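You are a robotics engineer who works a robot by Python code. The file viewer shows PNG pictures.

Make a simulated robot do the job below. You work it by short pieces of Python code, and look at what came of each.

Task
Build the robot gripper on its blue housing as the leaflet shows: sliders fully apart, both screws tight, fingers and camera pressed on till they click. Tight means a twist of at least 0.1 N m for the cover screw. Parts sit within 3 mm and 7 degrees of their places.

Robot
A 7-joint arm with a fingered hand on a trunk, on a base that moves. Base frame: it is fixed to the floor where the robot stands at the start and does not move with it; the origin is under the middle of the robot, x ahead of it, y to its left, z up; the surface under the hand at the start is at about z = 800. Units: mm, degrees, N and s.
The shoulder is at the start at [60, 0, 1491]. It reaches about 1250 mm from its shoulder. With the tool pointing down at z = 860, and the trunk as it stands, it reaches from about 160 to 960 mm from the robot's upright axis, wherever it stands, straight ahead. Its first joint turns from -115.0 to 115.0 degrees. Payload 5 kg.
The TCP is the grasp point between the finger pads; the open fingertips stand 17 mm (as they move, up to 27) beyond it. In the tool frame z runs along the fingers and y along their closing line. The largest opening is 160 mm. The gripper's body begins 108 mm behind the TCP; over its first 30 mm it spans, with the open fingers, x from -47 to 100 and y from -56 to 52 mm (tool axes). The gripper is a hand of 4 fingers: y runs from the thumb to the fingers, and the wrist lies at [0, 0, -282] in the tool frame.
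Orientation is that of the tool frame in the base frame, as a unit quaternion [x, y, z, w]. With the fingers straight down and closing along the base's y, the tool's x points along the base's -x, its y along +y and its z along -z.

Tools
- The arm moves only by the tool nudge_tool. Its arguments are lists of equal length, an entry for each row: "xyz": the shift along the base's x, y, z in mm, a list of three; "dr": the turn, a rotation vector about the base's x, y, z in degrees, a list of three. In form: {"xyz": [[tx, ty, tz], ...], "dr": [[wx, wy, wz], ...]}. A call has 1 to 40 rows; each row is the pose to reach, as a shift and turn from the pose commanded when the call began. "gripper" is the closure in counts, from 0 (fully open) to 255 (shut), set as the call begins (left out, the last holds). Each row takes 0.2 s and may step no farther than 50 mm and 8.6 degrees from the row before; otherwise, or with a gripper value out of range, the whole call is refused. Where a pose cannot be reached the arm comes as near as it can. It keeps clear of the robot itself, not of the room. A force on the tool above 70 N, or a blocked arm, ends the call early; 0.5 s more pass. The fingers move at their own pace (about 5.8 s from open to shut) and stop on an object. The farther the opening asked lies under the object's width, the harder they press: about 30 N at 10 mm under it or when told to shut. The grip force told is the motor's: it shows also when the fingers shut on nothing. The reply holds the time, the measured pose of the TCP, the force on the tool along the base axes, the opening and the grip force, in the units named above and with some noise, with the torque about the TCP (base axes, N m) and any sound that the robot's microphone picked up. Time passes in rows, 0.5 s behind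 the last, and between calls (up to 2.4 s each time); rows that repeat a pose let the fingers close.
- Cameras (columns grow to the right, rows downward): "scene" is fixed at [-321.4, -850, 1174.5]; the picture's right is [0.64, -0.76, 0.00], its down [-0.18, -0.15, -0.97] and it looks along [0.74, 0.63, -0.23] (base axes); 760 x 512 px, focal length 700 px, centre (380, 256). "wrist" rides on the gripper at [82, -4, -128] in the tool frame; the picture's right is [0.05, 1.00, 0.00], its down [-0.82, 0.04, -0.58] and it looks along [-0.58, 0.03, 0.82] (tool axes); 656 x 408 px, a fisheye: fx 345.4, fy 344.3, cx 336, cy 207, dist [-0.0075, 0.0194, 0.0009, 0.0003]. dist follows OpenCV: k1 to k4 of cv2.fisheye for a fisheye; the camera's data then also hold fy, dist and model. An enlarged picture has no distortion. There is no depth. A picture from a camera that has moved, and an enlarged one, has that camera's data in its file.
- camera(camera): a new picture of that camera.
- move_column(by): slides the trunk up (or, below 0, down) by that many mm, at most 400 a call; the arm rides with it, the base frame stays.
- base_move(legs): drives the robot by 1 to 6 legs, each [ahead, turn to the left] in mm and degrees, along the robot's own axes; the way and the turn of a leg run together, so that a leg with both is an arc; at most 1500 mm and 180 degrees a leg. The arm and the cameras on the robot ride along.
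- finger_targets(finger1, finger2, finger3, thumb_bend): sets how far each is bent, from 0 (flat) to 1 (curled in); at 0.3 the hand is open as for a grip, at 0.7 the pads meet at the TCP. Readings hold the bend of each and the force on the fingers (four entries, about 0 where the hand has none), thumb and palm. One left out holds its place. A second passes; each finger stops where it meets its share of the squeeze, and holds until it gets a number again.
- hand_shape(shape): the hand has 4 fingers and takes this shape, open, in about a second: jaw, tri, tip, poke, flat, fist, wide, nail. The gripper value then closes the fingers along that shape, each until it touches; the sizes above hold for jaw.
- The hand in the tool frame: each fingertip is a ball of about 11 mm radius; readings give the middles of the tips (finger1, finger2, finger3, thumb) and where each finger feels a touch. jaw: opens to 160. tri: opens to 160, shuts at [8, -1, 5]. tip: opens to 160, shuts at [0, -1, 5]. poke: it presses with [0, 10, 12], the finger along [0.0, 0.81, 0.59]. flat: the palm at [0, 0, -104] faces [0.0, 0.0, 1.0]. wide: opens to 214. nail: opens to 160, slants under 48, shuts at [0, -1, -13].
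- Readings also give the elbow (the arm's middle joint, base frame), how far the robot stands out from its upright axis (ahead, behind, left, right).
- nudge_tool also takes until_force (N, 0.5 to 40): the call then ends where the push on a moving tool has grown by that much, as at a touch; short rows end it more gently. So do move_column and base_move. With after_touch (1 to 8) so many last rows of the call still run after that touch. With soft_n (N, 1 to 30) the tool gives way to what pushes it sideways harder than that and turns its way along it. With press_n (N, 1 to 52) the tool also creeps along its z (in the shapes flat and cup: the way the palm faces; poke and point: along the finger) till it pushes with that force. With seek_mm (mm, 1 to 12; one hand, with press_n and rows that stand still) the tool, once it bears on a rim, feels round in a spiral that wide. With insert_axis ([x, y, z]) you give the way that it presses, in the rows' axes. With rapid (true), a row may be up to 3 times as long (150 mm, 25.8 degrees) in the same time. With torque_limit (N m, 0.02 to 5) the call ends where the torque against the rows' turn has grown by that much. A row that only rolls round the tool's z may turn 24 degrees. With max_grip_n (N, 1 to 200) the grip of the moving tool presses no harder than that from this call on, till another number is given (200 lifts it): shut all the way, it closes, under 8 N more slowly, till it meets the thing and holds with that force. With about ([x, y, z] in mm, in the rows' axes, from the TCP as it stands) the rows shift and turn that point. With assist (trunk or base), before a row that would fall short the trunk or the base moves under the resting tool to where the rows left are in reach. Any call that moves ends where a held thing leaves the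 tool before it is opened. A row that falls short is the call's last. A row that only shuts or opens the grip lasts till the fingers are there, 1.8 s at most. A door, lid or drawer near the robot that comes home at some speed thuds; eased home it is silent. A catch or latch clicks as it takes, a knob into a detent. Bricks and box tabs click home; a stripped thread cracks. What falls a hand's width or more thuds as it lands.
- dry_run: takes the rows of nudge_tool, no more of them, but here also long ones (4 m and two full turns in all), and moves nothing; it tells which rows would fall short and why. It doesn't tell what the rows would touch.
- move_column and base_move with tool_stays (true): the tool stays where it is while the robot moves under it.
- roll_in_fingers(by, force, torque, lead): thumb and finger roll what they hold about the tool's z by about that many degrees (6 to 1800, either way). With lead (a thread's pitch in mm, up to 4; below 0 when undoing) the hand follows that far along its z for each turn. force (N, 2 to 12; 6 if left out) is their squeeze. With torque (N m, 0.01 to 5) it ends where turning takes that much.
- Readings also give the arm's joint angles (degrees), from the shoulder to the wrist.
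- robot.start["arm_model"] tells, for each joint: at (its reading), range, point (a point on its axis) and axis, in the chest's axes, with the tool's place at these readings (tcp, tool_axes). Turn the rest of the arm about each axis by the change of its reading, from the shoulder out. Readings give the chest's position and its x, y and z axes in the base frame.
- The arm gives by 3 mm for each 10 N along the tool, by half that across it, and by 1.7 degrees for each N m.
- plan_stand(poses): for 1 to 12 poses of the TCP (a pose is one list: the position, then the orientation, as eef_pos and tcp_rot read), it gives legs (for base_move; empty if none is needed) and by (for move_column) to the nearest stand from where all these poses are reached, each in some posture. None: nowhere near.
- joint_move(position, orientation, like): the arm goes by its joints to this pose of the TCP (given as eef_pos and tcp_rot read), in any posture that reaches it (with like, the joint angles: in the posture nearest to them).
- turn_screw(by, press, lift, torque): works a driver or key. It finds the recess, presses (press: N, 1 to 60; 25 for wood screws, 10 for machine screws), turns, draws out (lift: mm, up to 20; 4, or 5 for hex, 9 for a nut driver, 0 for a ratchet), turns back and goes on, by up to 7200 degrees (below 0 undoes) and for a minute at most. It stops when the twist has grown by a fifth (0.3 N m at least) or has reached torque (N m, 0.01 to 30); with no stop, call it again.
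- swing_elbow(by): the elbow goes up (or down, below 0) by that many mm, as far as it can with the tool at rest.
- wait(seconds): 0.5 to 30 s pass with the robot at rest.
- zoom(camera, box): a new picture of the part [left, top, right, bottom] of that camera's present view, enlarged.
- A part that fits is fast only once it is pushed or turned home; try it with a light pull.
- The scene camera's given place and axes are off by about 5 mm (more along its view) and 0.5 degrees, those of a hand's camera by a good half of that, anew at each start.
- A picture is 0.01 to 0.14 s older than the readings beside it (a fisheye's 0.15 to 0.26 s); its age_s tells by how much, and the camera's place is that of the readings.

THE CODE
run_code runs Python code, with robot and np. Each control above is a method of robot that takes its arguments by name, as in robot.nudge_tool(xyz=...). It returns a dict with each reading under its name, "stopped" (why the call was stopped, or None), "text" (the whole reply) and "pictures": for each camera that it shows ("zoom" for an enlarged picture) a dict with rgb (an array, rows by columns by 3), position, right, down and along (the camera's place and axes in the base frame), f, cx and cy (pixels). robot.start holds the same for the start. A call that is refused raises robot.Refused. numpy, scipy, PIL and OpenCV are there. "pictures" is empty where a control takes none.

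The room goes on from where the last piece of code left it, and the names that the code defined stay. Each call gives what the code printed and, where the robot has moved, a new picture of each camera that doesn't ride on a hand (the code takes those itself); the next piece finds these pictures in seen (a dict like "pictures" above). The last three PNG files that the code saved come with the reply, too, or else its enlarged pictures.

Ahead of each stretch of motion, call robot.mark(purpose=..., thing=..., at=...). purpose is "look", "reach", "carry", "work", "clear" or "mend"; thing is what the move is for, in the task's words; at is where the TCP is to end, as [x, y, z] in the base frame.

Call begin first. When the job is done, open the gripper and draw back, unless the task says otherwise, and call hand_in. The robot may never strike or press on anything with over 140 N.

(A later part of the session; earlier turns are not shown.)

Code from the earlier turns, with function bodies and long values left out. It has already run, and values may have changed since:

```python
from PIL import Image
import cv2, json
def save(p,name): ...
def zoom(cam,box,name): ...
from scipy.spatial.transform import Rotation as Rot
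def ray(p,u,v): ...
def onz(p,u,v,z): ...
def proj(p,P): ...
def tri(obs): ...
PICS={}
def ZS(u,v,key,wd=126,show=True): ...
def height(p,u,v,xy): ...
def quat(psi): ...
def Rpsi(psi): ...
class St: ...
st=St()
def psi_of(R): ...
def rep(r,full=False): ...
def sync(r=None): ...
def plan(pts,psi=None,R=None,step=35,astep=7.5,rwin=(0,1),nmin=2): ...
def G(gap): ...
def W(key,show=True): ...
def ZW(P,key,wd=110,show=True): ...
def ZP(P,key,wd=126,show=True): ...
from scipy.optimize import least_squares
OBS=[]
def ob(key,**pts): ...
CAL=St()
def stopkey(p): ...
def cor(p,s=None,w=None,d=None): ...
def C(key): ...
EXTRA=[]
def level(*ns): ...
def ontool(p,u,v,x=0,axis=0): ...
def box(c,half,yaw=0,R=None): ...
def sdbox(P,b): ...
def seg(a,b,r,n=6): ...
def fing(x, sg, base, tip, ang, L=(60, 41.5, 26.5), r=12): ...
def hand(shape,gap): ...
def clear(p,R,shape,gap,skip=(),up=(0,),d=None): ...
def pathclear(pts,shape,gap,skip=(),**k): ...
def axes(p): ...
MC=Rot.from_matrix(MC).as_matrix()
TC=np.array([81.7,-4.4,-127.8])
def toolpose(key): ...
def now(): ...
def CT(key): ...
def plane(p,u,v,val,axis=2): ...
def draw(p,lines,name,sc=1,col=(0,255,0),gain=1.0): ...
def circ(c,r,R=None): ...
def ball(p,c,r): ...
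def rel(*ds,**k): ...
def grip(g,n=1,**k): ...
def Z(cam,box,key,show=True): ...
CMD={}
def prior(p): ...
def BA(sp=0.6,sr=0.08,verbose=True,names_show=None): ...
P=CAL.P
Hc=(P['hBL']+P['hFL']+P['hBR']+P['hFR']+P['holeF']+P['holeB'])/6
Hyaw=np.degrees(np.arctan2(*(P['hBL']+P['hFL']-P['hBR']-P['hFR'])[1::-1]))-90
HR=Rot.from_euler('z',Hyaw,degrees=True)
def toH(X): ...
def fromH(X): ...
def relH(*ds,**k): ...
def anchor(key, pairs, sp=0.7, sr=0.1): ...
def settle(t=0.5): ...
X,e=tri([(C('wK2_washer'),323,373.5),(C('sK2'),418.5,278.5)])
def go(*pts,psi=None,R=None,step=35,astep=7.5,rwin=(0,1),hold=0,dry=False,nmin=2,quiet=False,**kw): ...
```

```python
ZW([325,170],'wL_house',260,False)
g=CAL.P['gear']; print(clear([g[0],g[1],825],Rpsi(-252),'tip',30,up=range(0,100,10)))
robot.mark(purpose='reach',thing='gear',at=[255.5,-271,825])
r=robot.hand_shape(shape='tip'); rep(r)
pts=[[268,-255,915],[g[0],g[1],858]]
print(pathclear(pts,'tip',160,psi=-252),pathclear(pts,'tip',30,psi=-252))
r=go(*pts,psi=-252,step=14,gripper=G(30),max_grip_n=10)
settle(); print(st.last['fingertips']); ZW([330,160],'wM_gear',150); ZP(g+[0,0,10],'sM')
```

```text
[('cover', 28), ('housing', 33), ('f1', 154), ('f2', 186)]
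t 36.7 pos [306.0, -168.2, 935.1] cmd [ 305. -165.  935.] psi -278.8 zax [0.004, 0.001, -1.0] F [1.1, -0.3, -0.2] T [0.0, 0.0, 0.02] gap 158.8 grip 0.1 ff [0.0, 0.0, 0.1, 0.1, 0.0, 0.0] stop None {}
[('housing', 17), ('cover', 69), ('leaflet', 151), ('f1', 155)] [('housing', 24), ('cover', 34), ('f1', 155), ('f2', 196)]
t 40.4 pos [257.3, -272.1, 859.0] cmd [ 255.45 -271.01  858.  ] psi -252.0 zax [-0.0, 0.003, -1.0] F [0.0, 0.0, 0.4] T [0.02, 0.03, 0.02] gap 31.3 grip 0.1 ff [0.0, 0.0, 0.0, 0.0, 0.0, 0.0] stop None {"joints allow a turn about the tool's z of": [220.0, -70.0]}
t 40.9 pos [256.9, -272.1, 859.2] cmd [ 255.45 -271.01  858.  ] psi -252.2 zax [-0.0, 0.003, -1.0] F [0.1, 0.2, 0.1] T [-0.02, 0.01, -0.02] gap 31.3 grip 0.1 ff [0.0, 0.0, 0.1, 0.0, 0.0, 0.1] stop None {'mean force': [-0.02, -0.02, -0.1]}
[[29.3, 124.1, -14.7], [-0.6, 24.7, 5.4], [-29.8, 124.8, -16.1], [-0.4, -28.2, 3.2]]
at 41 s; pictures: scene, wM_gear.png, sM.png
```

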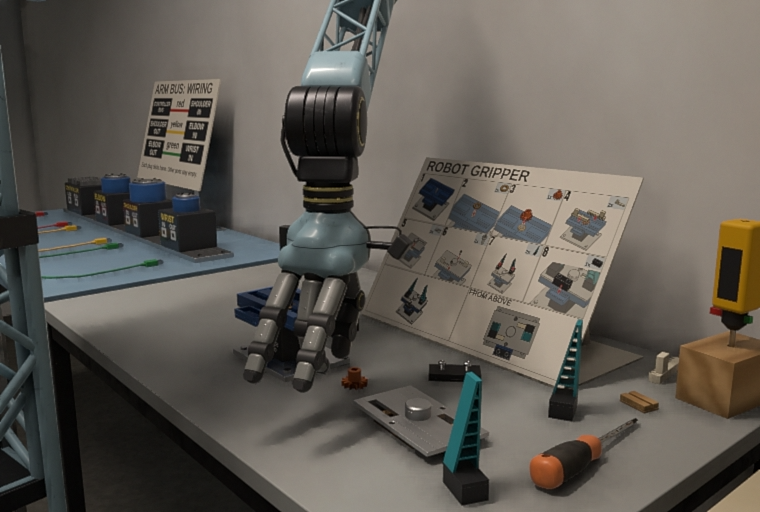

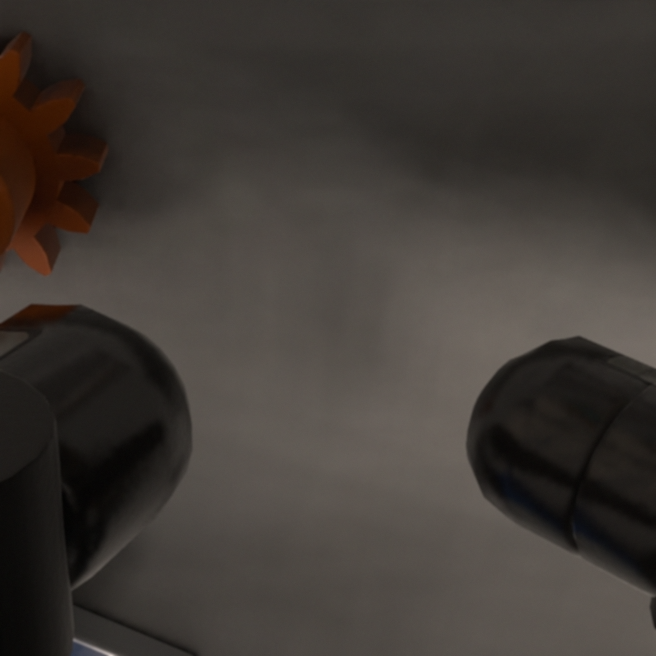

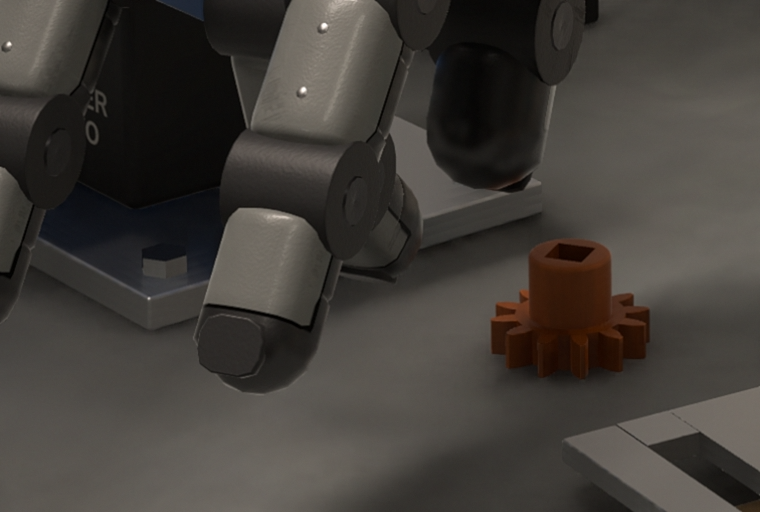

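```python
g2=onz(C('sM'),570,252,821.7); print(g2,g2-g, st.last['text'])
ZW(g2-[0,0,8],'wM_gear2',100); W('wM'); ZP([290,-400,810],'sM_cover',170)
```

```text
[ 306.08 -265.28  821.7 ] [50.63  5.73  0.01] time: 40.9
eef_pos: [256.9, -272.1, 859.2]
tcp_rot: [0.808, -0.589, -0.001, -0.001]
wrist_force: [0.1, 0.2, 0.1]
mean force: [-0.02, -0.02, -0.1]
torque: [-0.02, 0.01, -0.02]
finger_gap: 31.3
grasp_force: 0.1
shape: tip
bend: [0.02, 0.63, 0.02, 0.62]
finger forces: [0.0, 0.0, 0.1, 0.0, 0.0, 0.1]
fingertips: [[29.3, 124.1, -14.7], [-0.6, 24.7, 5.4], [-29.8, 124.8, -16.1], [-0.4, -28.2, 3.2]]
joint angles: [3.0, 94.0, -38.2, 130.3, 132.2, 56.5, 13.8]
elbow: [555.0, -51.1, 1420.1]
trunk travel left (down, up): [-846.0, 144.0]
robot x, y, heading: [-1.2, -0.5, -0.1]
stands out: [635.0, 310.0, 350.0, 375.0]
chest position: [0.1, -1.0, 1490.0]
chest axes: [[1.0, 0.0, -0.0001], [0.0, 1.0, 0.0], [0.0001, 0.0, 1.0]]
at 41 s; pictures: wM_gear2.png, wM.png, sM_cover.png
```

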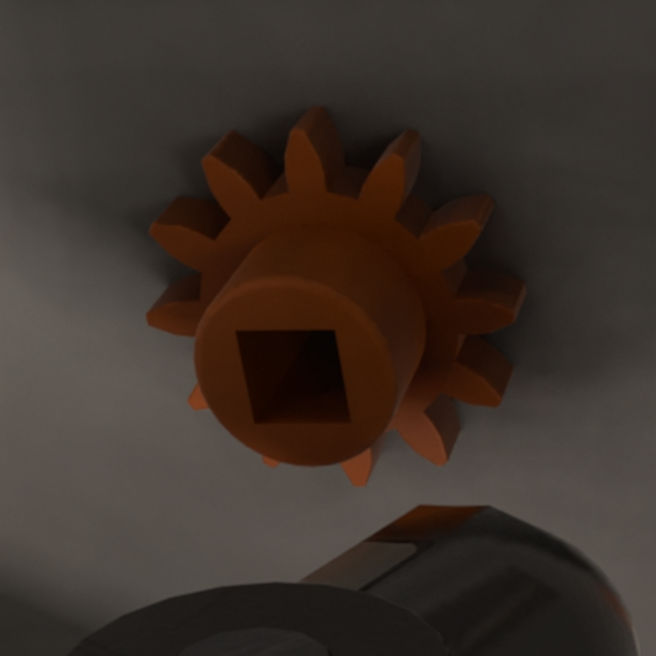

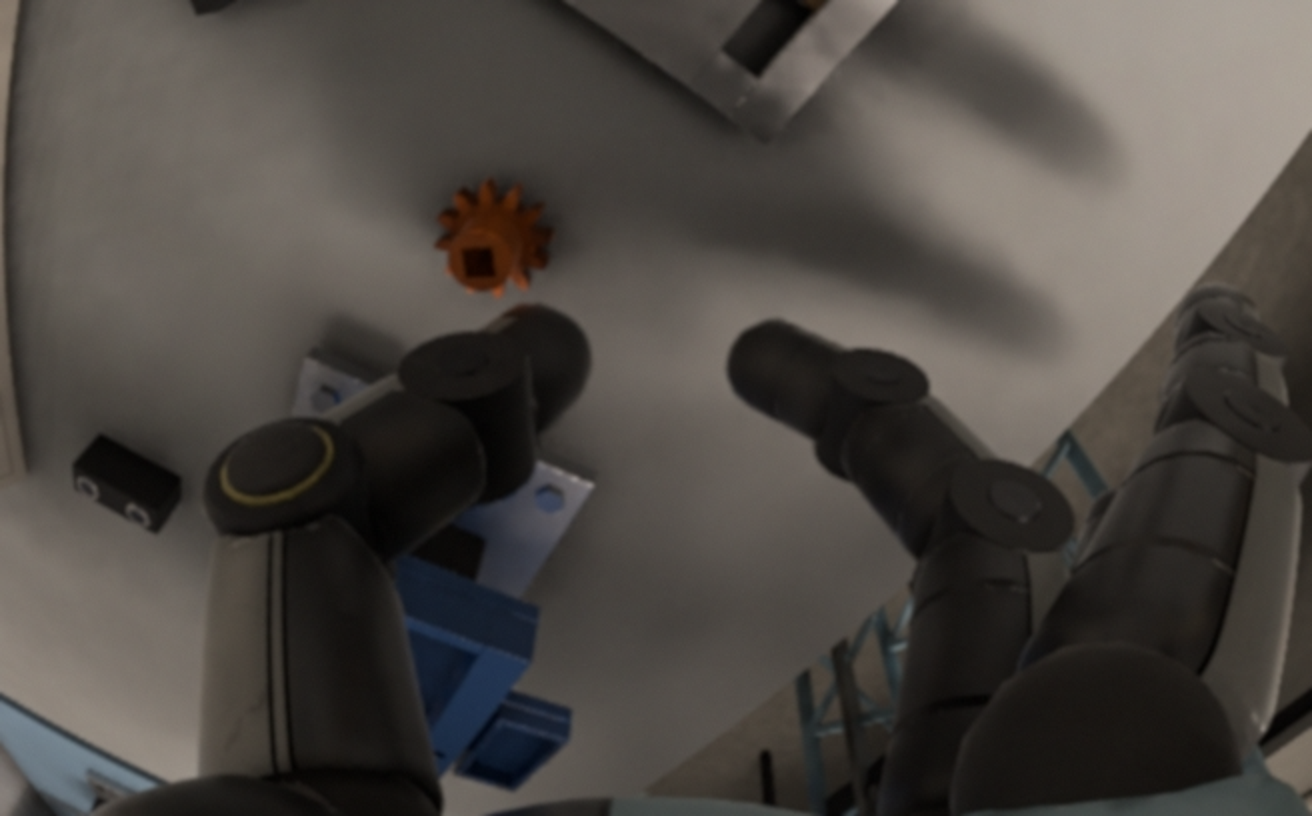

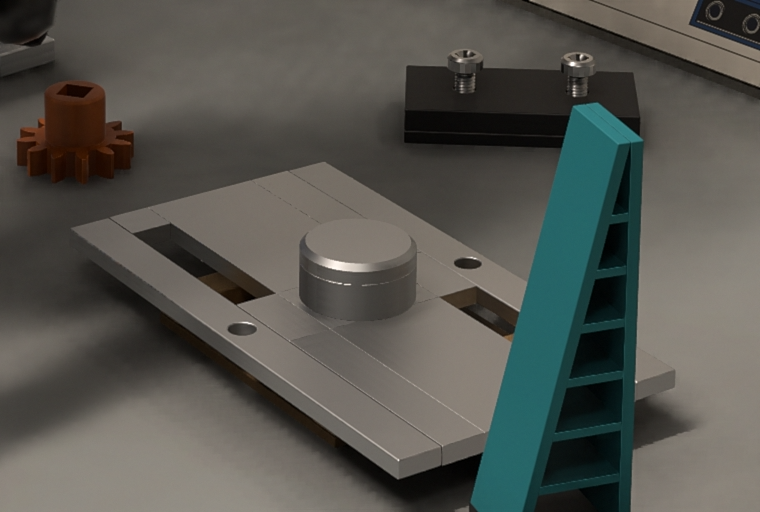

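```python
_cor=cor
def C(key):
    p=PICS[key]
    if p['cam']=='wrist' and stopkey(p) not in CAL.d: return cor(p,d={stopkey(p):prior(p)})
    return cor(p)
def ang(v): return np.degrees(np.arctan2(v[1],v[0]))
p=C('wM_gear2'); q=np.array([onz(p,*a,821.7) for a in [(235,330.5),(335,330),(351.5,422.5),(254,422.5)]]); print(q.mean(0),[(round(np.linalg.norm(q[i]-q[i-1]),2),round(ang(q[i]-q[i-1]),1)) for i in range(4)],toolpose('wM_gear2')[0])
for ps in (-279,-270,-260,-252,-245): print(ps,clear([306,-265,825],Rpsi(ps),'tip',30,up=range(0,100,10)))
p=CT('wM_gear'); ft=st.last['fingertips']; draw(p,[ball(p,[0,26,6],11),ball(p,[0,-28,4],12)],'a.png',gain=1.5)
```

```text
[ 306.86 -265.94  821.7 ] [(np.float64(8.6), np.float64(-68.6)), (np.float64(8.74), np.float64(-158.9)), (np.float64(8.64), np.float64(111.5)), (np.float64(8.76), np.float64(20.8))] [ 256.49 -270.96  860.68]
-279 [('housing', 21), ('cover', 50), ('leaflet', 138), ('f1', 159)]
-270 [('housing', 32), ('cover', 43), ('leaflet', 138), ('f1', 166)]
-260 [('housing', 31), ('cover', 34), ('leaflet', 141), ('f2', 168)]
-252 [('housing', 24), ('cover', 26), ('leaflet', 143), ('f1', 158)]
-245 [('housing', 17), ('cover', 20), ('f1', 145), ('leaflet', 147)]
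at 41 s; pictures: a.png
```

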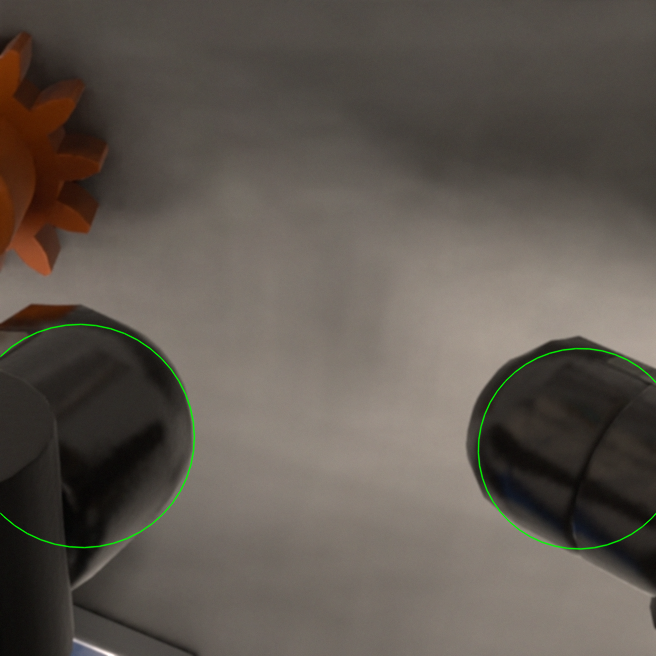

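```python
st.p=st.p+[0,0,0.9]
robot.mark(purpose='reach',thing='gear',at=[306,-265,825])
PIN=np.array([1.3,-0.9,0])
tgt=np.array([306.86,-265.94,843])-Rpsi(-248.8).apply(PIN)-[0.5,-0.2,0]
r=go([295,-266,855],tgt,psi=-248.8,step=14)
settle(); print(st.last['fingertips']); ZW([330,170],'wN_gear',130); ZP(g2+[0,0,5],'sN'); save(PICS['wL_house'],'c.png')
```

```text
t 42.6 pos [305.8, -266.8, 842.8] cmd [ 305.05 -264.85  843.  ] psi -248.7 zax [-0.002, 0.001, -1.0] F [0.0, 0.6, 0.5] T [-0.02, -0.01, -0.04] gap 31.3 grip 0.1 ff [0.1, 0.0, 0.0, 0.0, 0.0, 0.0] stop None {"joints allow a turn about the tool's z of": [220.0, -70.0]}
t 43.1 pos [305.7, -266.9, 842.9] cmd [ 305.05 -264.85  843.  ] psi -248.7 zax [-0.002, 0.001, -1.0] F [0.5, 0.2, 1.2] T [0.03, -0.01, 0.02] gap 31.3 grip 0.1 ff [0.0, 0.1, 0.0, 0.0, 0.0, 0.1] stop None {'mean force': [0.34, -0.08, 0.16]}
[[29.3, 124.1, -14.7], [-0.6, 24.7, 5.4], [-29.8, 124.8, -16.1], [-0.4, -28.2, 3.2]]
at 43 s; pictures: scene, wN_gear.png, sN.png, c.png
```

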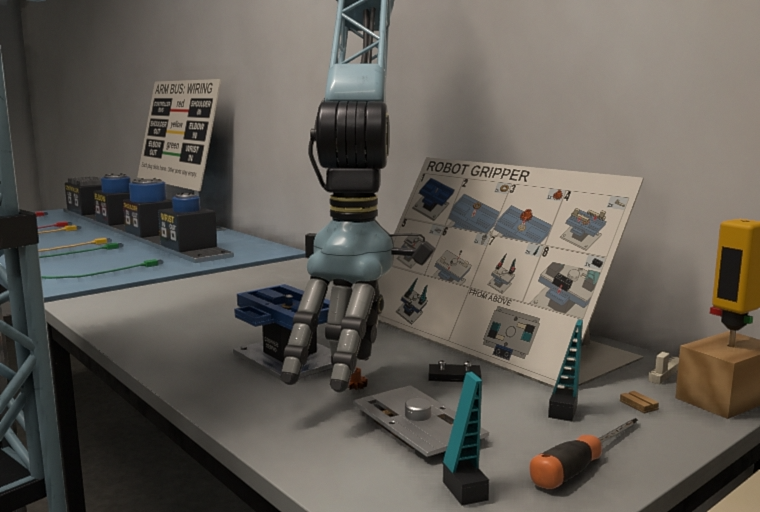

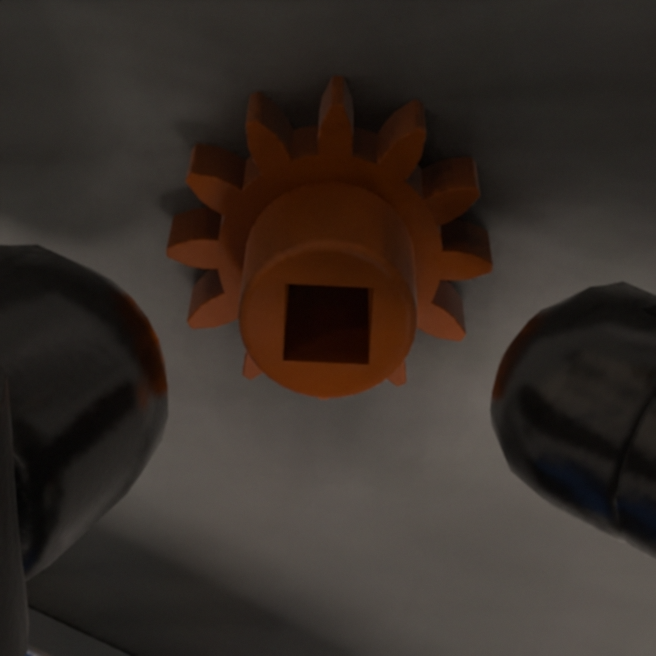

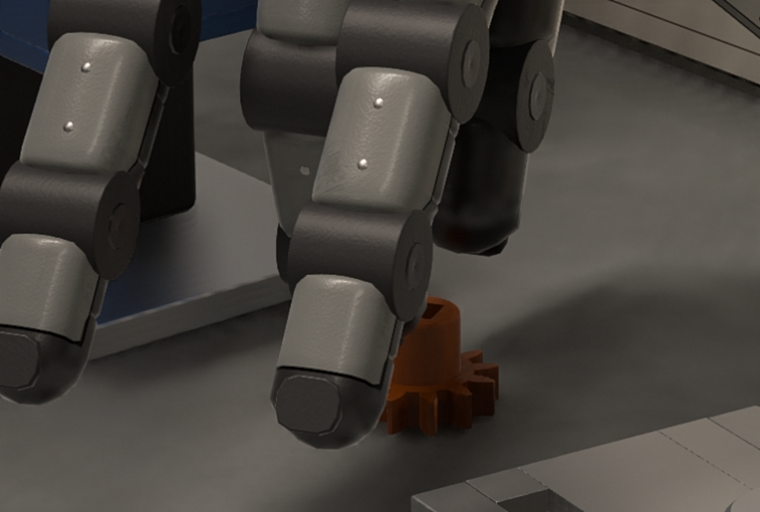

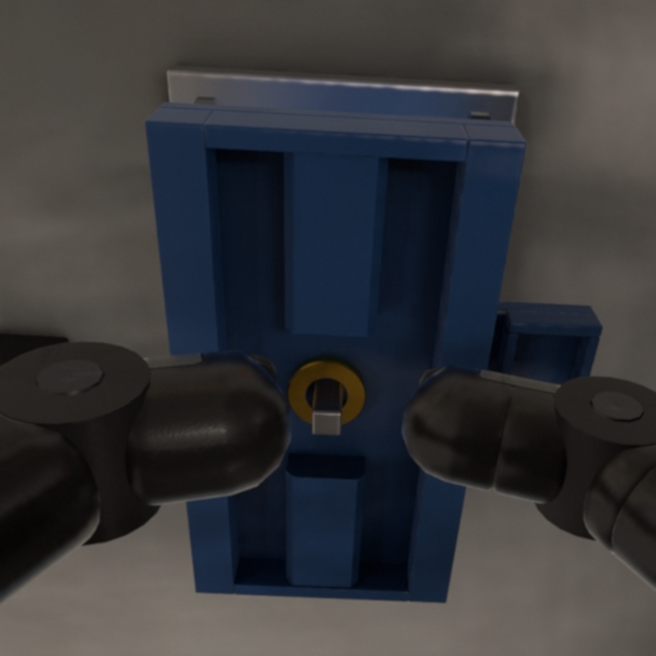

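```python
ob('wL_house',hBR=(147,122),hFR=(526,142),hBL=(195,592),hFL=(447,602),shaft=(327,422.5),pBR=(167,71),pFR=(518,92))
ob('wM_gear2',gear2=(294,377)); ob('sM',gear2=(570,252)); ob('wN_gear',gear2=(327.5,325))
ob('wK2_washer',wK=(323,373.5),shaftE=(308.5,364)); ob('sK2',wK=(418.5,278.5)); ob('wL_washer',shaftE=(317,401),shaft=(318,375))
UNSET={stopkey(PICS[k]) for k in ('wA','wB','wC','wD_washer','wI_house','wJ_house')}
TOOLOBS=[('wK2_washer',(323,373.5),[-2.1,-0.85,-5.0],8.)]
def BA(sp=0.6,sr=0.1,verbose=True,names_show=None):
    names=sorted({o[1] for o in OBS if len({stopkey(PICS[q[0]]) for q in OBS if q[1]==o[1]})>1})
    obs=[o for o in OBS if o[1] in names]
    pr={stopkey(PICS[o[0]]):prior(PICS[o[0]]) for o in obs if PICS[o[0]]['cam']=='wrist'}; stops=list(pr)
    X0=np.array([CAL.P[n] if n in CAL.P else tri([(C(o[0]),o[2],o[3]) for o in obs if o[1]==n])[0] for n in names])
    keys=sorted({o[0] for o in obs}); byk={k:[o for o in obs if o[0]==k] for k in keys}
    ns=len(stops)
    def un(x): return x[:6],x[6:12],{k:x[12+6*i:18+6*i] for i,k in enumerate(stops)},dict(zip(names,x[12+6*ns:].reshape(-1,3)))
    def res(x,det=False):
        s,w,d,P=un(x); r=[]; D=[]
        for k in keys:
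            e=proj(cor(PICS[k],s,w,d),[P[o[1]] for o in byk[k]])-np.array([o[2:] for o in byk[k]])
            r+=list(e.ravel()/1.0)
            if det: D+=[(k,o[1],np.round(q,1)) for o,q in zip(byk[k],e)]
        if det: return D
        r+=list(s/[5,5,8,.5,.5,.5])+list(w/[3,3,4,.3,.3,.3])
        for k in stops: r+=list((d[k]-pr[k])/[sp,sp,sp,sr,sr,sr]/(2.5 if k in UNSET else 1))
        for k,uv,T,sg in TOOLOBS: r+=list((proj(cor(dict(PICS[k],position=TC,right=MC[:,0],down=MC[:,1],along=MC[:,2]),s,w,{}),T)[0]-uv)/sg)
        for f in EXTRA: r+=list(f(P))
        return np.array(r)
    sol=least_squares(res,np.r_[CAL.s,CAL.w,np.ravel([CAL.d.get(k,pr[k]) for k in stops]),X0.ravel()],loss='soft_l1',f_scale=2,x_scale='jac',max_nfev=10)
    CAL.s,CAL.w,CAL.d,CAL.P=un(sol.x)
    sd=np.sqrt(np.diag(np.linalg.inv(sol.jac.T@sol.jac)))
    D=res(sol.x,True)
    print('scene',CAL.s,sd[:6]); print('wrist',CAL.w,sd[6:12]); print('rms',np.sqrt(np.mean([q[2]@q[2] for q in D])/2),[q for q in D if np.linalg.norm(q[2])>2.5])
    if verbose:
        for k in stops: print(np.array(k),CAL.d[k]-pr[k])
        for i,n in enumerate(names):
            if names_show is None or n in names_show: print(n,CAL.P[n],sd[12+6*ns+3*i:15+6*ns+3*i])
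    global Hc,Hyaw,HR,P
    P=CAL.P; Hc=(P['hBL']+P['hFL']+P['hBR']+P['hFR']+P['holeF']+P['holeB'])/6; Hyaw=ang(P['hBL']+P['hFL']-P['hBR']-P['hFR'])-90; HR=Rot.from_euler('z',Hyaw,degrees=True); print('H',Hc,Hyaw)
def prior(p):
    k=stopkey(p); tp,tR=toolpose(p)
    c,R=CMD[k] if k in CMD else (p['cmd'],p['cmdR'])
    dp=0.25*(c-tp)+0.3*(np.array(p['eef'])-tp); dr=0.1*(R*tR.inv()).as_rotvec(degrees=True)+0.4*(Rot.from_quat(p['rot'])*tR.inv()).as_rotvec(degrees=True)
    dp=dp+np.cross(np.radians(dr),tR.apply(TC))
    return np.r_[dp,dr]
BA(names_show=['gear2','shaft','screw1','screw2','cross','r2p'])
def intool(key,X):
    # a base-frame point, as seen in that picture's corrected camera, expressed in the tool frame
    a=C(key); b=CT(key); return (np.array(X)-a['position'])@axes(a)@axes(b).T+b['position']
print(intool('wN_gear',P['gear2']),intool('wK2_washer',P['wK']))
p=CT('wN_gear'); z=intool('wN_gear',P['gear2'])[2]; q=np.array([plane(p,*a,z) for a in [(286,284.5),(373,287.5),(369,363.5),(283,360)]]); print(q.mean(0),[(round(np.linalg.norm(q[i]-q[i-1]),2),round(ang(q[i]-q[i-1]),1)) for i in range(4)])
draw(p,[ball(p,[0,25,6],11),ball(p,[0,-28,4],12)],'a.png',gain=1.5)
```

```text
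scene [-5.16  6.63 -3.15  0.85 -0.25 -0.15] [2.22 1.69 2.36 0.09 0.12 0.07]
wrist [ 2.34  0.48  1.   -0.19 -0.11  0.04] [0.59 0.64 1.23 0.1  0.13 0.12]
rms 0.5270233611410464 [('wI_house', 'hFR', array([ 2.5, -0.3]))]
[ 605.2  127.4 1278.2] [0.36 1.14 0.74 0.01 0.05 0.19]
[ 570.  -260.  1257.7] [-0.98  0.11 -0.87  0.07  0.02 -0.17]
[ 625.5  293.9 1297.9] [-0.12 -0.01 -0.01  0.    0.03 -0.03]
[ 502.  -654.  1126.5] [ 0.17  0.6   0.9  -0.   -0.13  0.1 ]
[ 502.6 -654.7  958.1] [-0.41 -0.21 -0.09 -0.02  0.03  0.02]
[ 389.9 -411.1 1093.1] [-0.32 -1.5  -0.45  0.04 -0.04  0.27]
[ 307.  -210.4 1041.4] [ 0.1  -1.12  0.94  0.01 -0.08 -0.11]
[ 296.4 -246.5 1063.7] [ 0.35  0.35 -0.2  -0.02  0.03 -0.07]
[ 285.5 -347.6  988.4] [-0.31  0.27  0.09  0.02  0.02  0.02]
[ 338.2 -340.3  970.9] [ 0.39 -0.48 -0.32 -0.04 -0.03 -0.01]
[ 305.3 -211.4 1024.4] [ 0.02  0.03 -0.    0.02  0.01  0.01]
cross [ 578.66 -647.58 1026.54] [1.28 1.16 1.1 ]
gear2 [ 306.36 -264.97  821.79] [0.72 0.73 1.  ]
r2p [711.91 -46.86 836.05] [1.44 3.16 6.41]
screw1 [ 404.43 -335.74  822.  ] [0.65 0.78 0.94]
screw2 [ 424.47 -363.36  821.86] [0.68 0.79 0.94]
shaft [ 316.86 -129.33  893.82] [0.63 0.76 0.99]
H [ 316.77 -129.5   889.1 ] -9.017331709495721
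[-0.95 -1.42 20.88] [-1.32 -1.23 -4.79]
[-0.9  -1.39 20.88] [(np.float64(8.62), np.float64(0.6)), (np.float64(8.63), np.float64(89.3)), (np.float64(8.69), np.float64(179.6)), (np.float64(8.79), np.float64(-90.2))]
at 43 s; pictures: a.png
```

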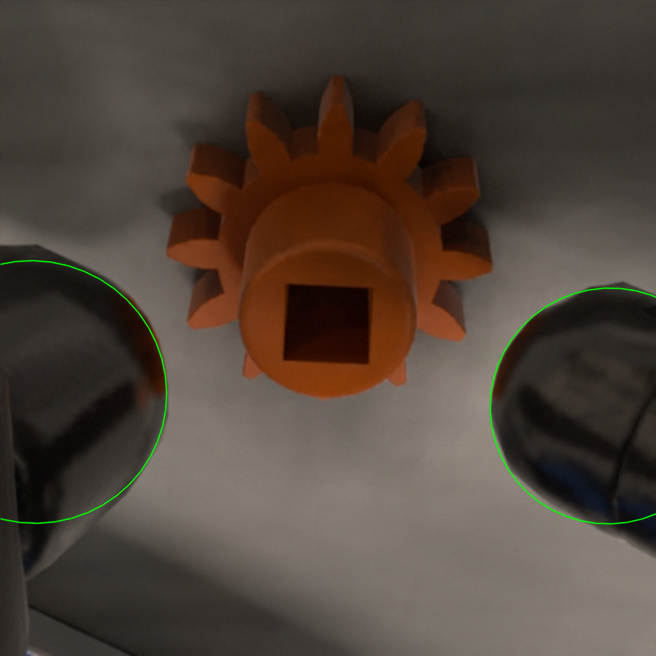

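```python
d=st.R.apply([-0.9,-1.4,0])-Rpsi(-263.8).apply([0,-1,0])
r=rel(d+[0,0,-10],d+[0,0,-19.2],psi=-263.8,step=5,rwin=(0,0.7))
settle(); p=ZW([330,175],'wO_gear',130)
```

```text
t 44.7 pos [305.9, -263.7, 822.8] cmd [ 305.04 -263.62  823.8 ] psi -263.8 zax [-0.004, 0.001, -1.0] F [-0.3, 0.0, 0.3] T [-0.02, -0.04, -0.02] gap 31.3 grip 0.1 ff [0.0, 0.0, 0.0, 0.1, 0.1, 0.0] stop None {"joints allow a turn about the tool's z of": [200.0, -80.0]}
t 45.2 pos [305.9, -263.8, 822.6] cmd [ 305.04 -263.62  823.8 ] psi -263.7 zax [-0.004, 0.001, -1.0] F [-0.8, 0.4, -0.8] T [0.05, -0.02, -0.02] gap 31.3 grip 0.0 ff [0.0, 0.0, 0.0, 0.0, 0.0, 0.1] stop None {'mean force': [0.16, -0.85, -0.03]}
at 45 s; pictures: scene, wO_gear.png
```

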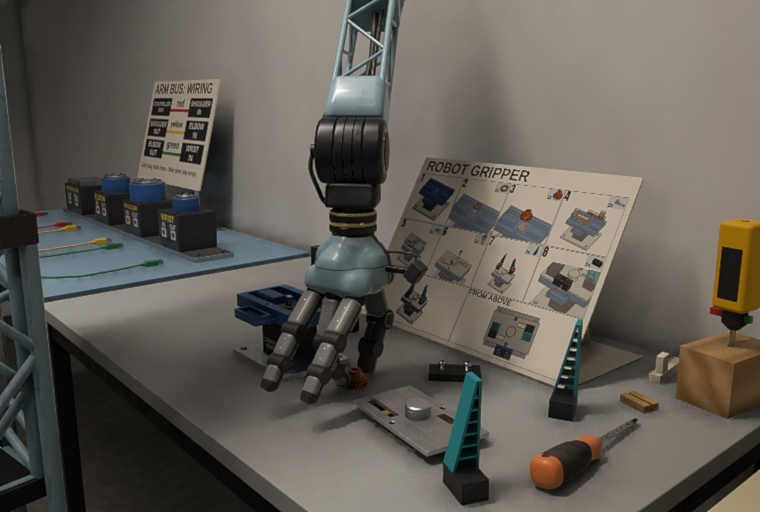

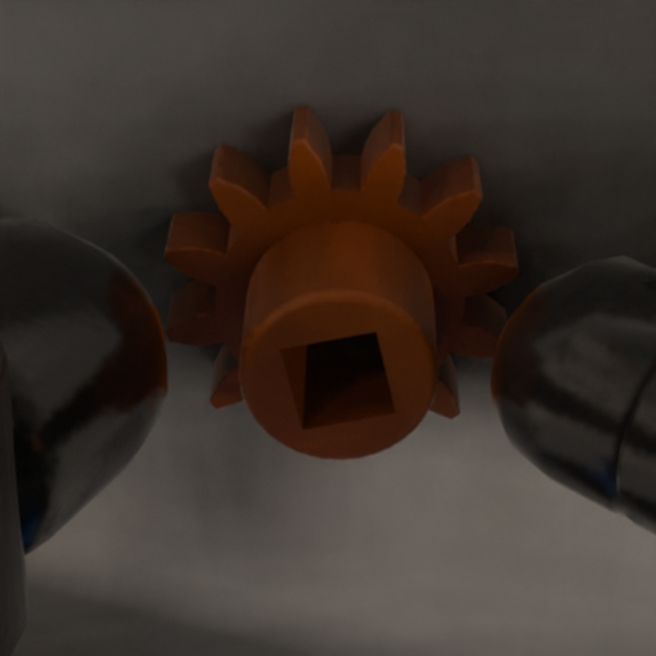

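```python
p=CT('wO_gear'); z=1.6; q=np.array([plane(p,*a,z) for a in [(281,350),(376,332),(395,412),(302,429)]]); print(q.mean(0),[(round(np.linalg.norm(q[i]-q[i-1]),2),round(ang(q[i]-q[i-1]),1)) for i in range(4)])
if abs(q.mean(0)[0])<0.8:
    r=grip(255,max_grip_n=10); settle(); ZW([330,175],'wP_gear',130); ZP(g2+[0,0,0],'sP')
```

```text
[ 1.31 -0.17  1.6 ] [(np.float64(8.59), np.float64(-14.3)), (np.float64(8.66), np.float64(74.8)), (np.float64(8.59), np.float64(165.1)), (np.float64(8.74), np.float64(-105.2))]
at 45 s; pictures: none, as the robot has not moved
```

```python
def shift_of(a,b,box):
    x0,y0,x1,y1=box; A=PICS[a]['rgb'].astype(np.float32); B=PICS[b]['rgb'].astype(np.float32)
    m=cv2.matchTemplate(B,A[y0:y1,x0:x1],cv2.TM_CCOEFF_NORMED); _,s,_,l=cv2.minMaxLoc(m); return np.array(l)-[x0,y0],s
r=rel(st.R.apply([1.2,0.4,0])*[1,1,0],nmin=1)
settle(); ZW([330,175],'wO2_gear',130)
s,sc=shift_of('wO_gear','wO2_gear',(250,300,430,450)); c=plane(CT('wO2_gear'),338.5+s[0],381+s[1],1.6); print(s,sc,c)
if abs(c[0])<0.8:
    r=grip(255,max_grip_n=10); settle(); ZW([330,175],'wP_gear',130); ZP(g2+[0,0,0],'sP')
```

```text
t 45.6 pos [305.1, -266.3, 823.2] cmd [ 304.77 -264.85  823.8 ] psi -263.7 zax [-0.004, 0.001, -1.0] F [-0.6, 0.6, -0.4] T [-0.01, 0.03, -0.01] gap 31.3 grip 0.1 ff [0.0, 0.0, 0.0, 0.1, 0.1, 0.0] stop None {"joints allow a turn about the tool's z of": [200.0, -80.0]}
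t 46.1 pos [305.2, -266.3, 823.2] cmd [ 304.77 -264.85  823.8 ] psi -263.7 zax [-0.004, 0.001, -1.0] F [0.5, 0.2, -0.7] T [-0.01, 0.0, 0.02] gap 31.3 grip 0.1 ff [0.0, 0.1, 0.0, 0.0, 0.0, 0.1] stop None {'mean force': [0.06, 0.47, 0.23]}
[-3 14] 0.9916930198669434 [-0.14 -0.38  1.6 ]
t 47.8 pos [305.1, -266.2, 823.6] cmd [ 304.77 -264.85  823.8 ] psi -263.7 zax [-0.004, 0.001, -1.0] F [-0.1, 0.6, 0.7] T [0.0, 0.02, -0.01] gap 15.9 grip 10.1 ff [0.1, 8.7, 0.0, 0.1, 9.3, 0.1] stop None {'mean force': [-0.21, -0.03, 0.77], 'touch': [None, [1.1, 14.8, 16.8], None, [0.8, -11.0, 7.7]], "joints allow a turn about the tool's z of": [200.0, -80.0]}
[[30.1, 111.8, -3.8], [-0.8, 17.8, 6.3], [-31.0, 112.2, -3.3], [-0.3, -19.4, 3.2]]
t 48.3 pos [305.1, -266.2, 823.7] cmd [ 304.77 -264.85  823.8 ] psi -263.7 zax [-0.004, 0.001, -1.0] F [0.0, 0.1, 1.0] T [-0.02, 0.01, -0.02] gap 15.5 grip 10.1 ff [0.1, 8.8, 0.0, 0.0, 9.3, 0.0] stop None {'mean force': [-0.29, 0.13, 1.65], 'touch': [None, [0.2, 14.4, 16.4], None, [1.3, -11.0, 7.0]]}
at 48 s; pictures: scene, wO2_gear.png, wP_gear.png, sP.png
```

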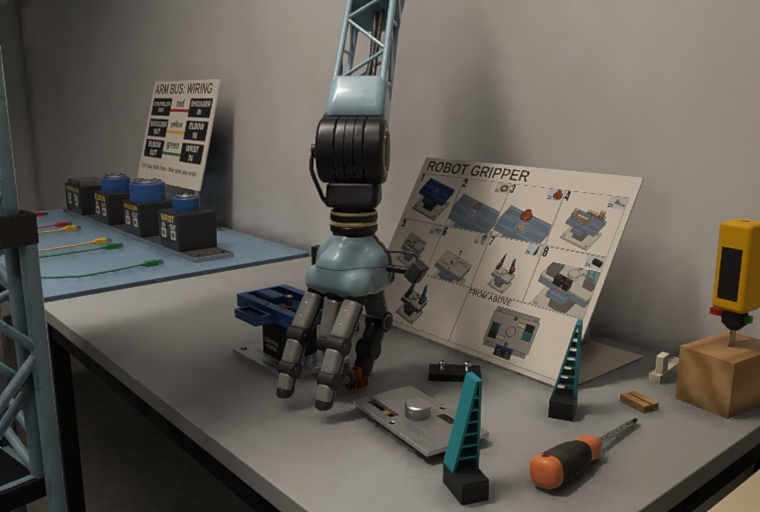

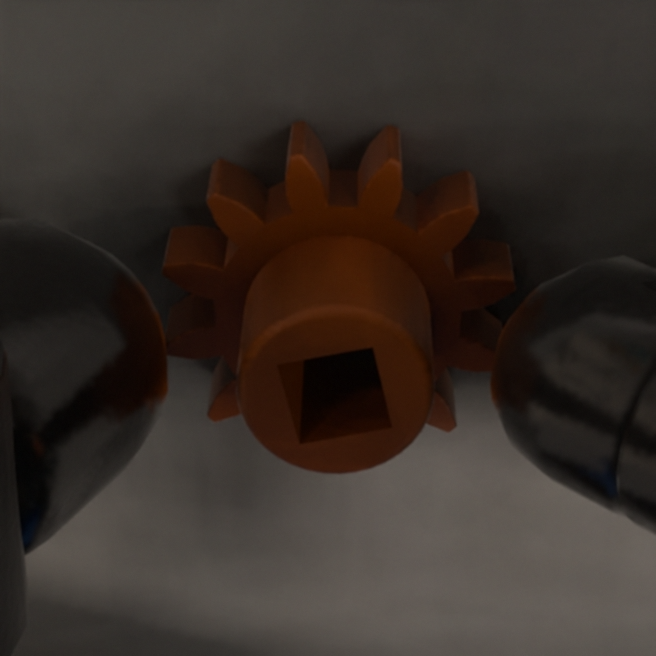

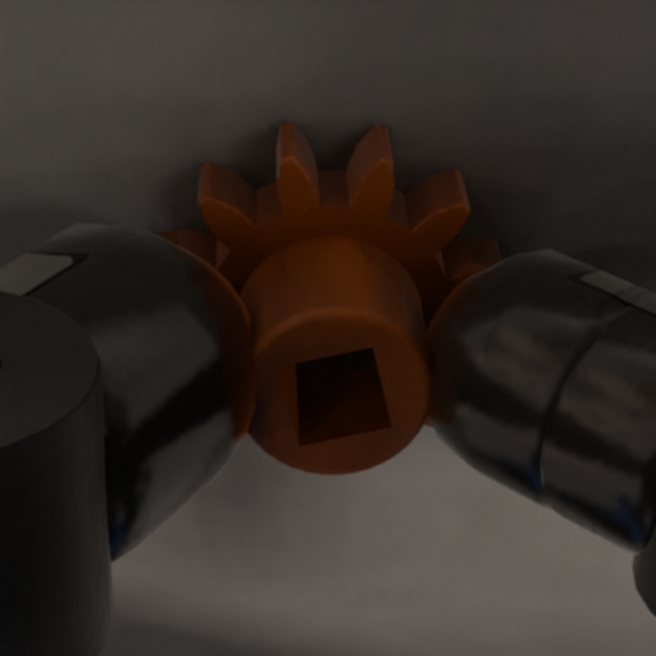

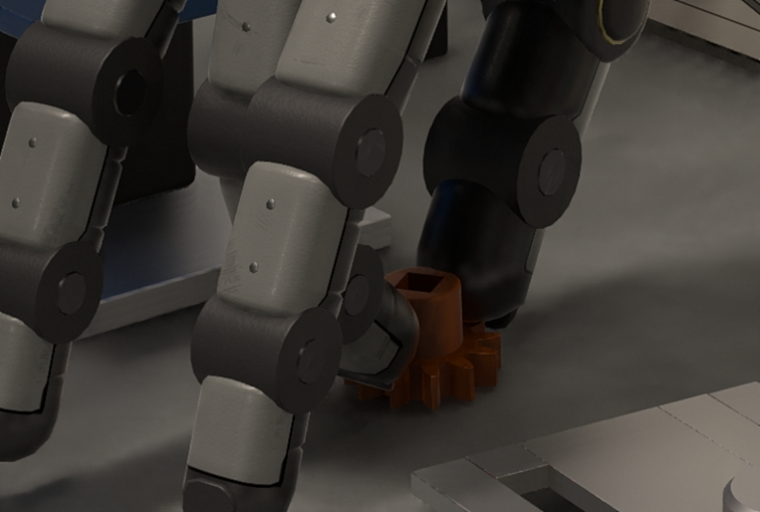

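```python
robot.mark(purpose='carry',thing='gear',at=[317,-129,903])
r=rel([0,0,16],step=8); ZW([330,175],'wQ_gear',130)
s,sc=shift_of('wP_gear','wQ_gear',(270,150,400,450)); print(s,sc)
if sc>0.8 and np.abs(s).max()<15:
    tgt=fromH([0,0,38])+[0,0,0]
    pts=[[305,-264,895],[308,-232,935],[315,-150,936],tgt]
    print(pathclear(pts,'tip',16,psi=-294,rwin=(0.3,1)))
    r=go(*pts,psi=-294,step=25,rwin=(0.3,1))
    settle(); ZW([330,170],'wR_gear',130); ZP(fromH([0,0,15]),'sR')
```

```text
t 49.1 pos [306.5, -264.9, 840.5] cmd [ 304.77 -264.85  839.8 ] psi -263.8 zax [-0.003, -0.0, -1.0] F [-0.1, 1.0, 0.1] T [0.0, -0.05, 0.02] gap 15.1 grip 10.0 ff [0.0, 8.3, 0.0, 0.1, 9.3, 0.1] stop None {'touch': [None, [0.7, 15.7, 16.3], None, [1.2, -12.2, 6.6]], "joints allow a turn about the tool's z of": [200.0, -90.0]}
[ 0 -1] 0.9496775269508362
[('housing', 19), ('cover', 45), ('leaflet', 152), ('f2', 175)]
t 52.1 pos [318.1, -130.5, 926.3] cmd [ 316.77 -129.5   927.1 ] psi -294.0 zax [-0.003, 0.005, -1.0] F [0.3, 0.7, 0.0] T [0.01, -0.01, 0.0] gap 14.4 grip 9.8 ff [0.0, 8.3, 0.0, 0.1, 9.3, 0.0] stop None {'touch': [None, [0.5, 13.9, 15.4], None, [1.1, -11.9, 8.5]], "joints allow a turn about the tool's z of": [150.0, -140.0]}
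t 52.6 pos [318.0, -130.3, 926.4] cmd [ 316.77 -129.5   927.1 ] psi -294.0 zax [-0.003, 0.005, -1.0] F [0.1, 0.1, 0.4] T [0.01, 0.0, 0.01] gap 14.4 grip 10.0 ff [0.0, 8.1, 0.0, 0.1, 9.4, 0.0] stop None {'mean force': [0.11, 0.34, -0.39], 'touch': [None, [1.2, 13.7, 16.5], None, [1.5, -12.2, 8.3]]}
at 53 s; pictures: scene, wQ_gear.png, wR_gear.png, sR.png
```

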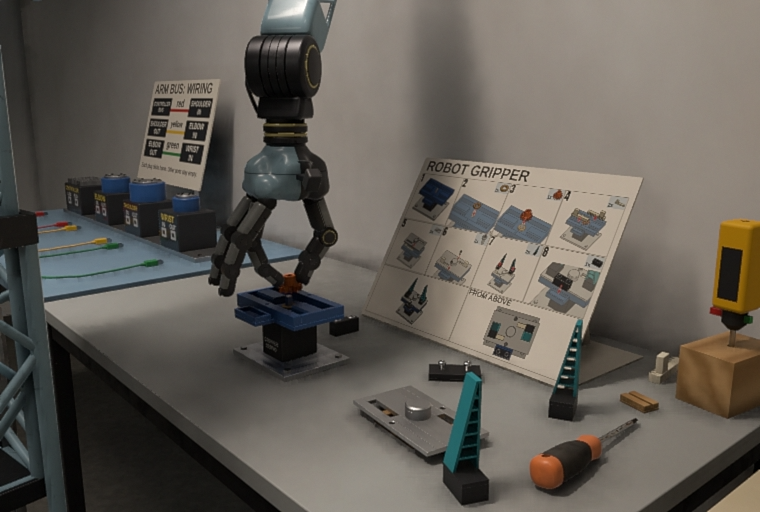

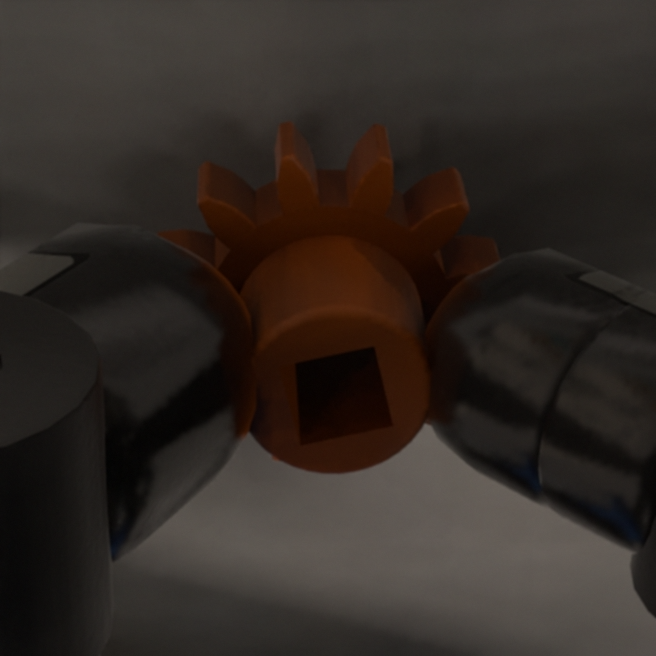

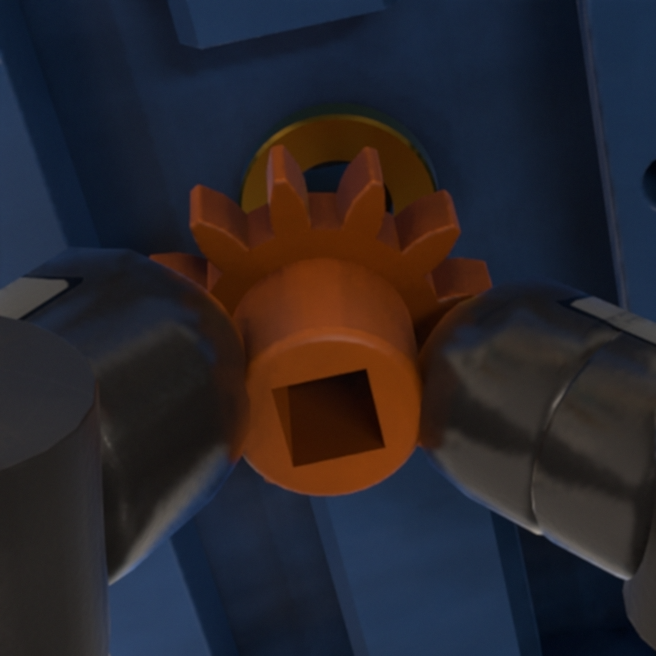

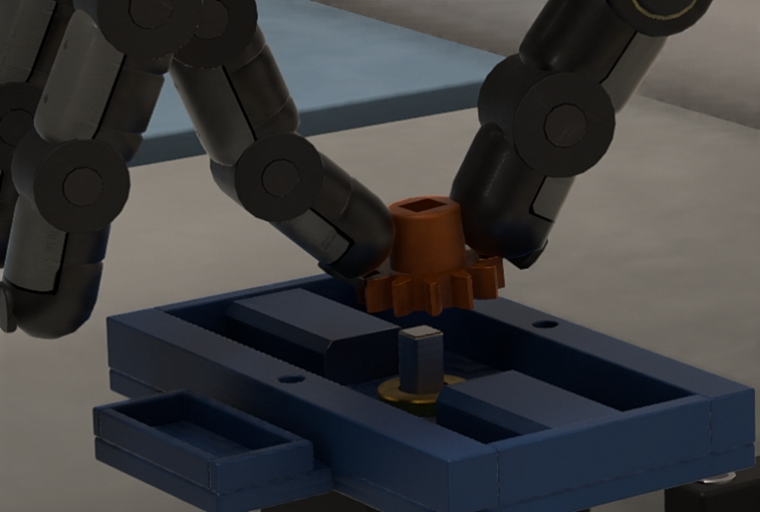

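```python
def crop(key,box,name,sc=4,gain=1.5,grid=20,lines=(),p=None):
    p=p or C(key); x0,y0,x1,y1=box
    im=cv2.resize(np.clip(255*(p['rgb'][y0:y1,x0:x1]/255.)**(1/gain),0,255).astype(np.uint8),None,fx=sc,fy=sc,interpolation=cv2.INTER_CUBIC)
    for x in range(-(-x0//grid)*grid,x1,grid):
        X=int((x-x0+.5)*sc); cv2.line(im,(X,0),(X,8),(255,255,0)); cv2.putText(im,str(x),(X-12,20),0,0.4,(255,255,0))
    for y in range(-(-y0//grid)*grid,y1,grid):
        Y=int((y-y0+.5)*sc); cv2.line(im,(0,Y),(8,Y),(255,255,0)); cv2.putText(im,str(y),(10,Y+4),0,0.4,(255,255,0))
    for L in lines:
        q=(proj(p,L)-[x0,y0]+0.5)*sc-0.5
        if len(q)==1: cv2.drawMarker(im,tuple(np.round(q[0]).astype(int)),(0,255,0),cv2.MARKER_CROSS,9,1)
        else: cv2.polylines(im,[np.round(q*16).astype(np.int32)],False,(0,255,0),1,cv2.LINE_AA,4)
    Image.fromarray(im).save(name)
ZW([330,140],'wR_house',280)
def tooth(a,z,r=17.4): return [r*np.cos(np.radians(a)),r*np.sin(np.radians(a)),z]
# gear frame ~ tool frame (x toward the camera side, z down), origin at the top centre
def gm(r=17.4,z1=14,z2=22): return np.array([[4.33,-4.33,0],[4.33,4.33,0],[-4.33,4.33,0],[-4.33,-4.33,0]]+[tooth(a,z,r) for a in (-30,0,30,60) for z in (z2,z1)])
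uvO=np.array([(278,364),(373,347),(392,427),(300,444),(217,161),(209,198),(298,123),(295,156),(391,127),(395,160),(469,172),(476,208)],float)
uvR=np.array([(272,389),(367,369),(385,447),(294,466),(194,186),(194,224),(276,147),(279,181),(370,149),(378,183),(448,192),(459,228)],float)
def T(x,M): return Rot.from_rotvec(x[3:6],degrees=True).apply(M)+x[:3]
s=least_squares(lambda x:(proj(CT('wO2_gear'),T(np.r_[x[0],x[1],1.6,0,0,x[2]],gm(*x[3:])))-uvO).ravel(),[0,0,-15,17.4,14,22]); print(s.x,np.round(s.fun,1)); GM=gm(*s.x[3:]); gpar=s.x[3:]
s=least_squares(lambda x:(proj(CT('wR_gear'),T(x,GM))-uvR).ravel(),[0,0,1.6,0,0,-15]); print(s.x,np.round(s.fun,1)); gx=s.x
def gearlines(x):
    r,z1,z2=gpar
    return [T(x,GM[[0,1,2,3,0]]),T(x,circ([0,0,0.5],9)),T(x,circ([0,0,z1],9))]+[T(x,[tooth(a,z1,r),tooth(a,z2,r)]) for a in range(0,360,30)]
def fromtool(key,X):
    a=C(key); b=CT(key); return (np.array(X)-b['position'])@axes(b)@axes(a).T+a['position']
crop('sR',(330,180,530,400),'a.png',lines=[fromtool('wR_gear',L) for L in gearlines(gx)])
```

```text
[ -0.27  -0.36 -15.31  17.48  14.18  22.05] [-0.2  0.9 -0.7  0.   0.1 -0.4  0.6 -0.6 -0.8  1.2  1.1 -0.4 -0.  -1.3  0.2  0.   1.4 -1.2 -1.3  0.2  1.1  0.9 -1.5  0.6]
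[ -0.26  -0.91   2.05   4.37   0.79 -14.63] [ 0.4  0.5 -0.5 -0.   0.3  0.2  0.2  0.8  0.5  1.7  0.1 -0.3  0.7 -1.4  0.7 -0.7  0.7 -1.3 -0.4 -0.7 -0.7  0.8 -1.9  0.5]
at 53 s; pictures: wR_house.png, a.png
```

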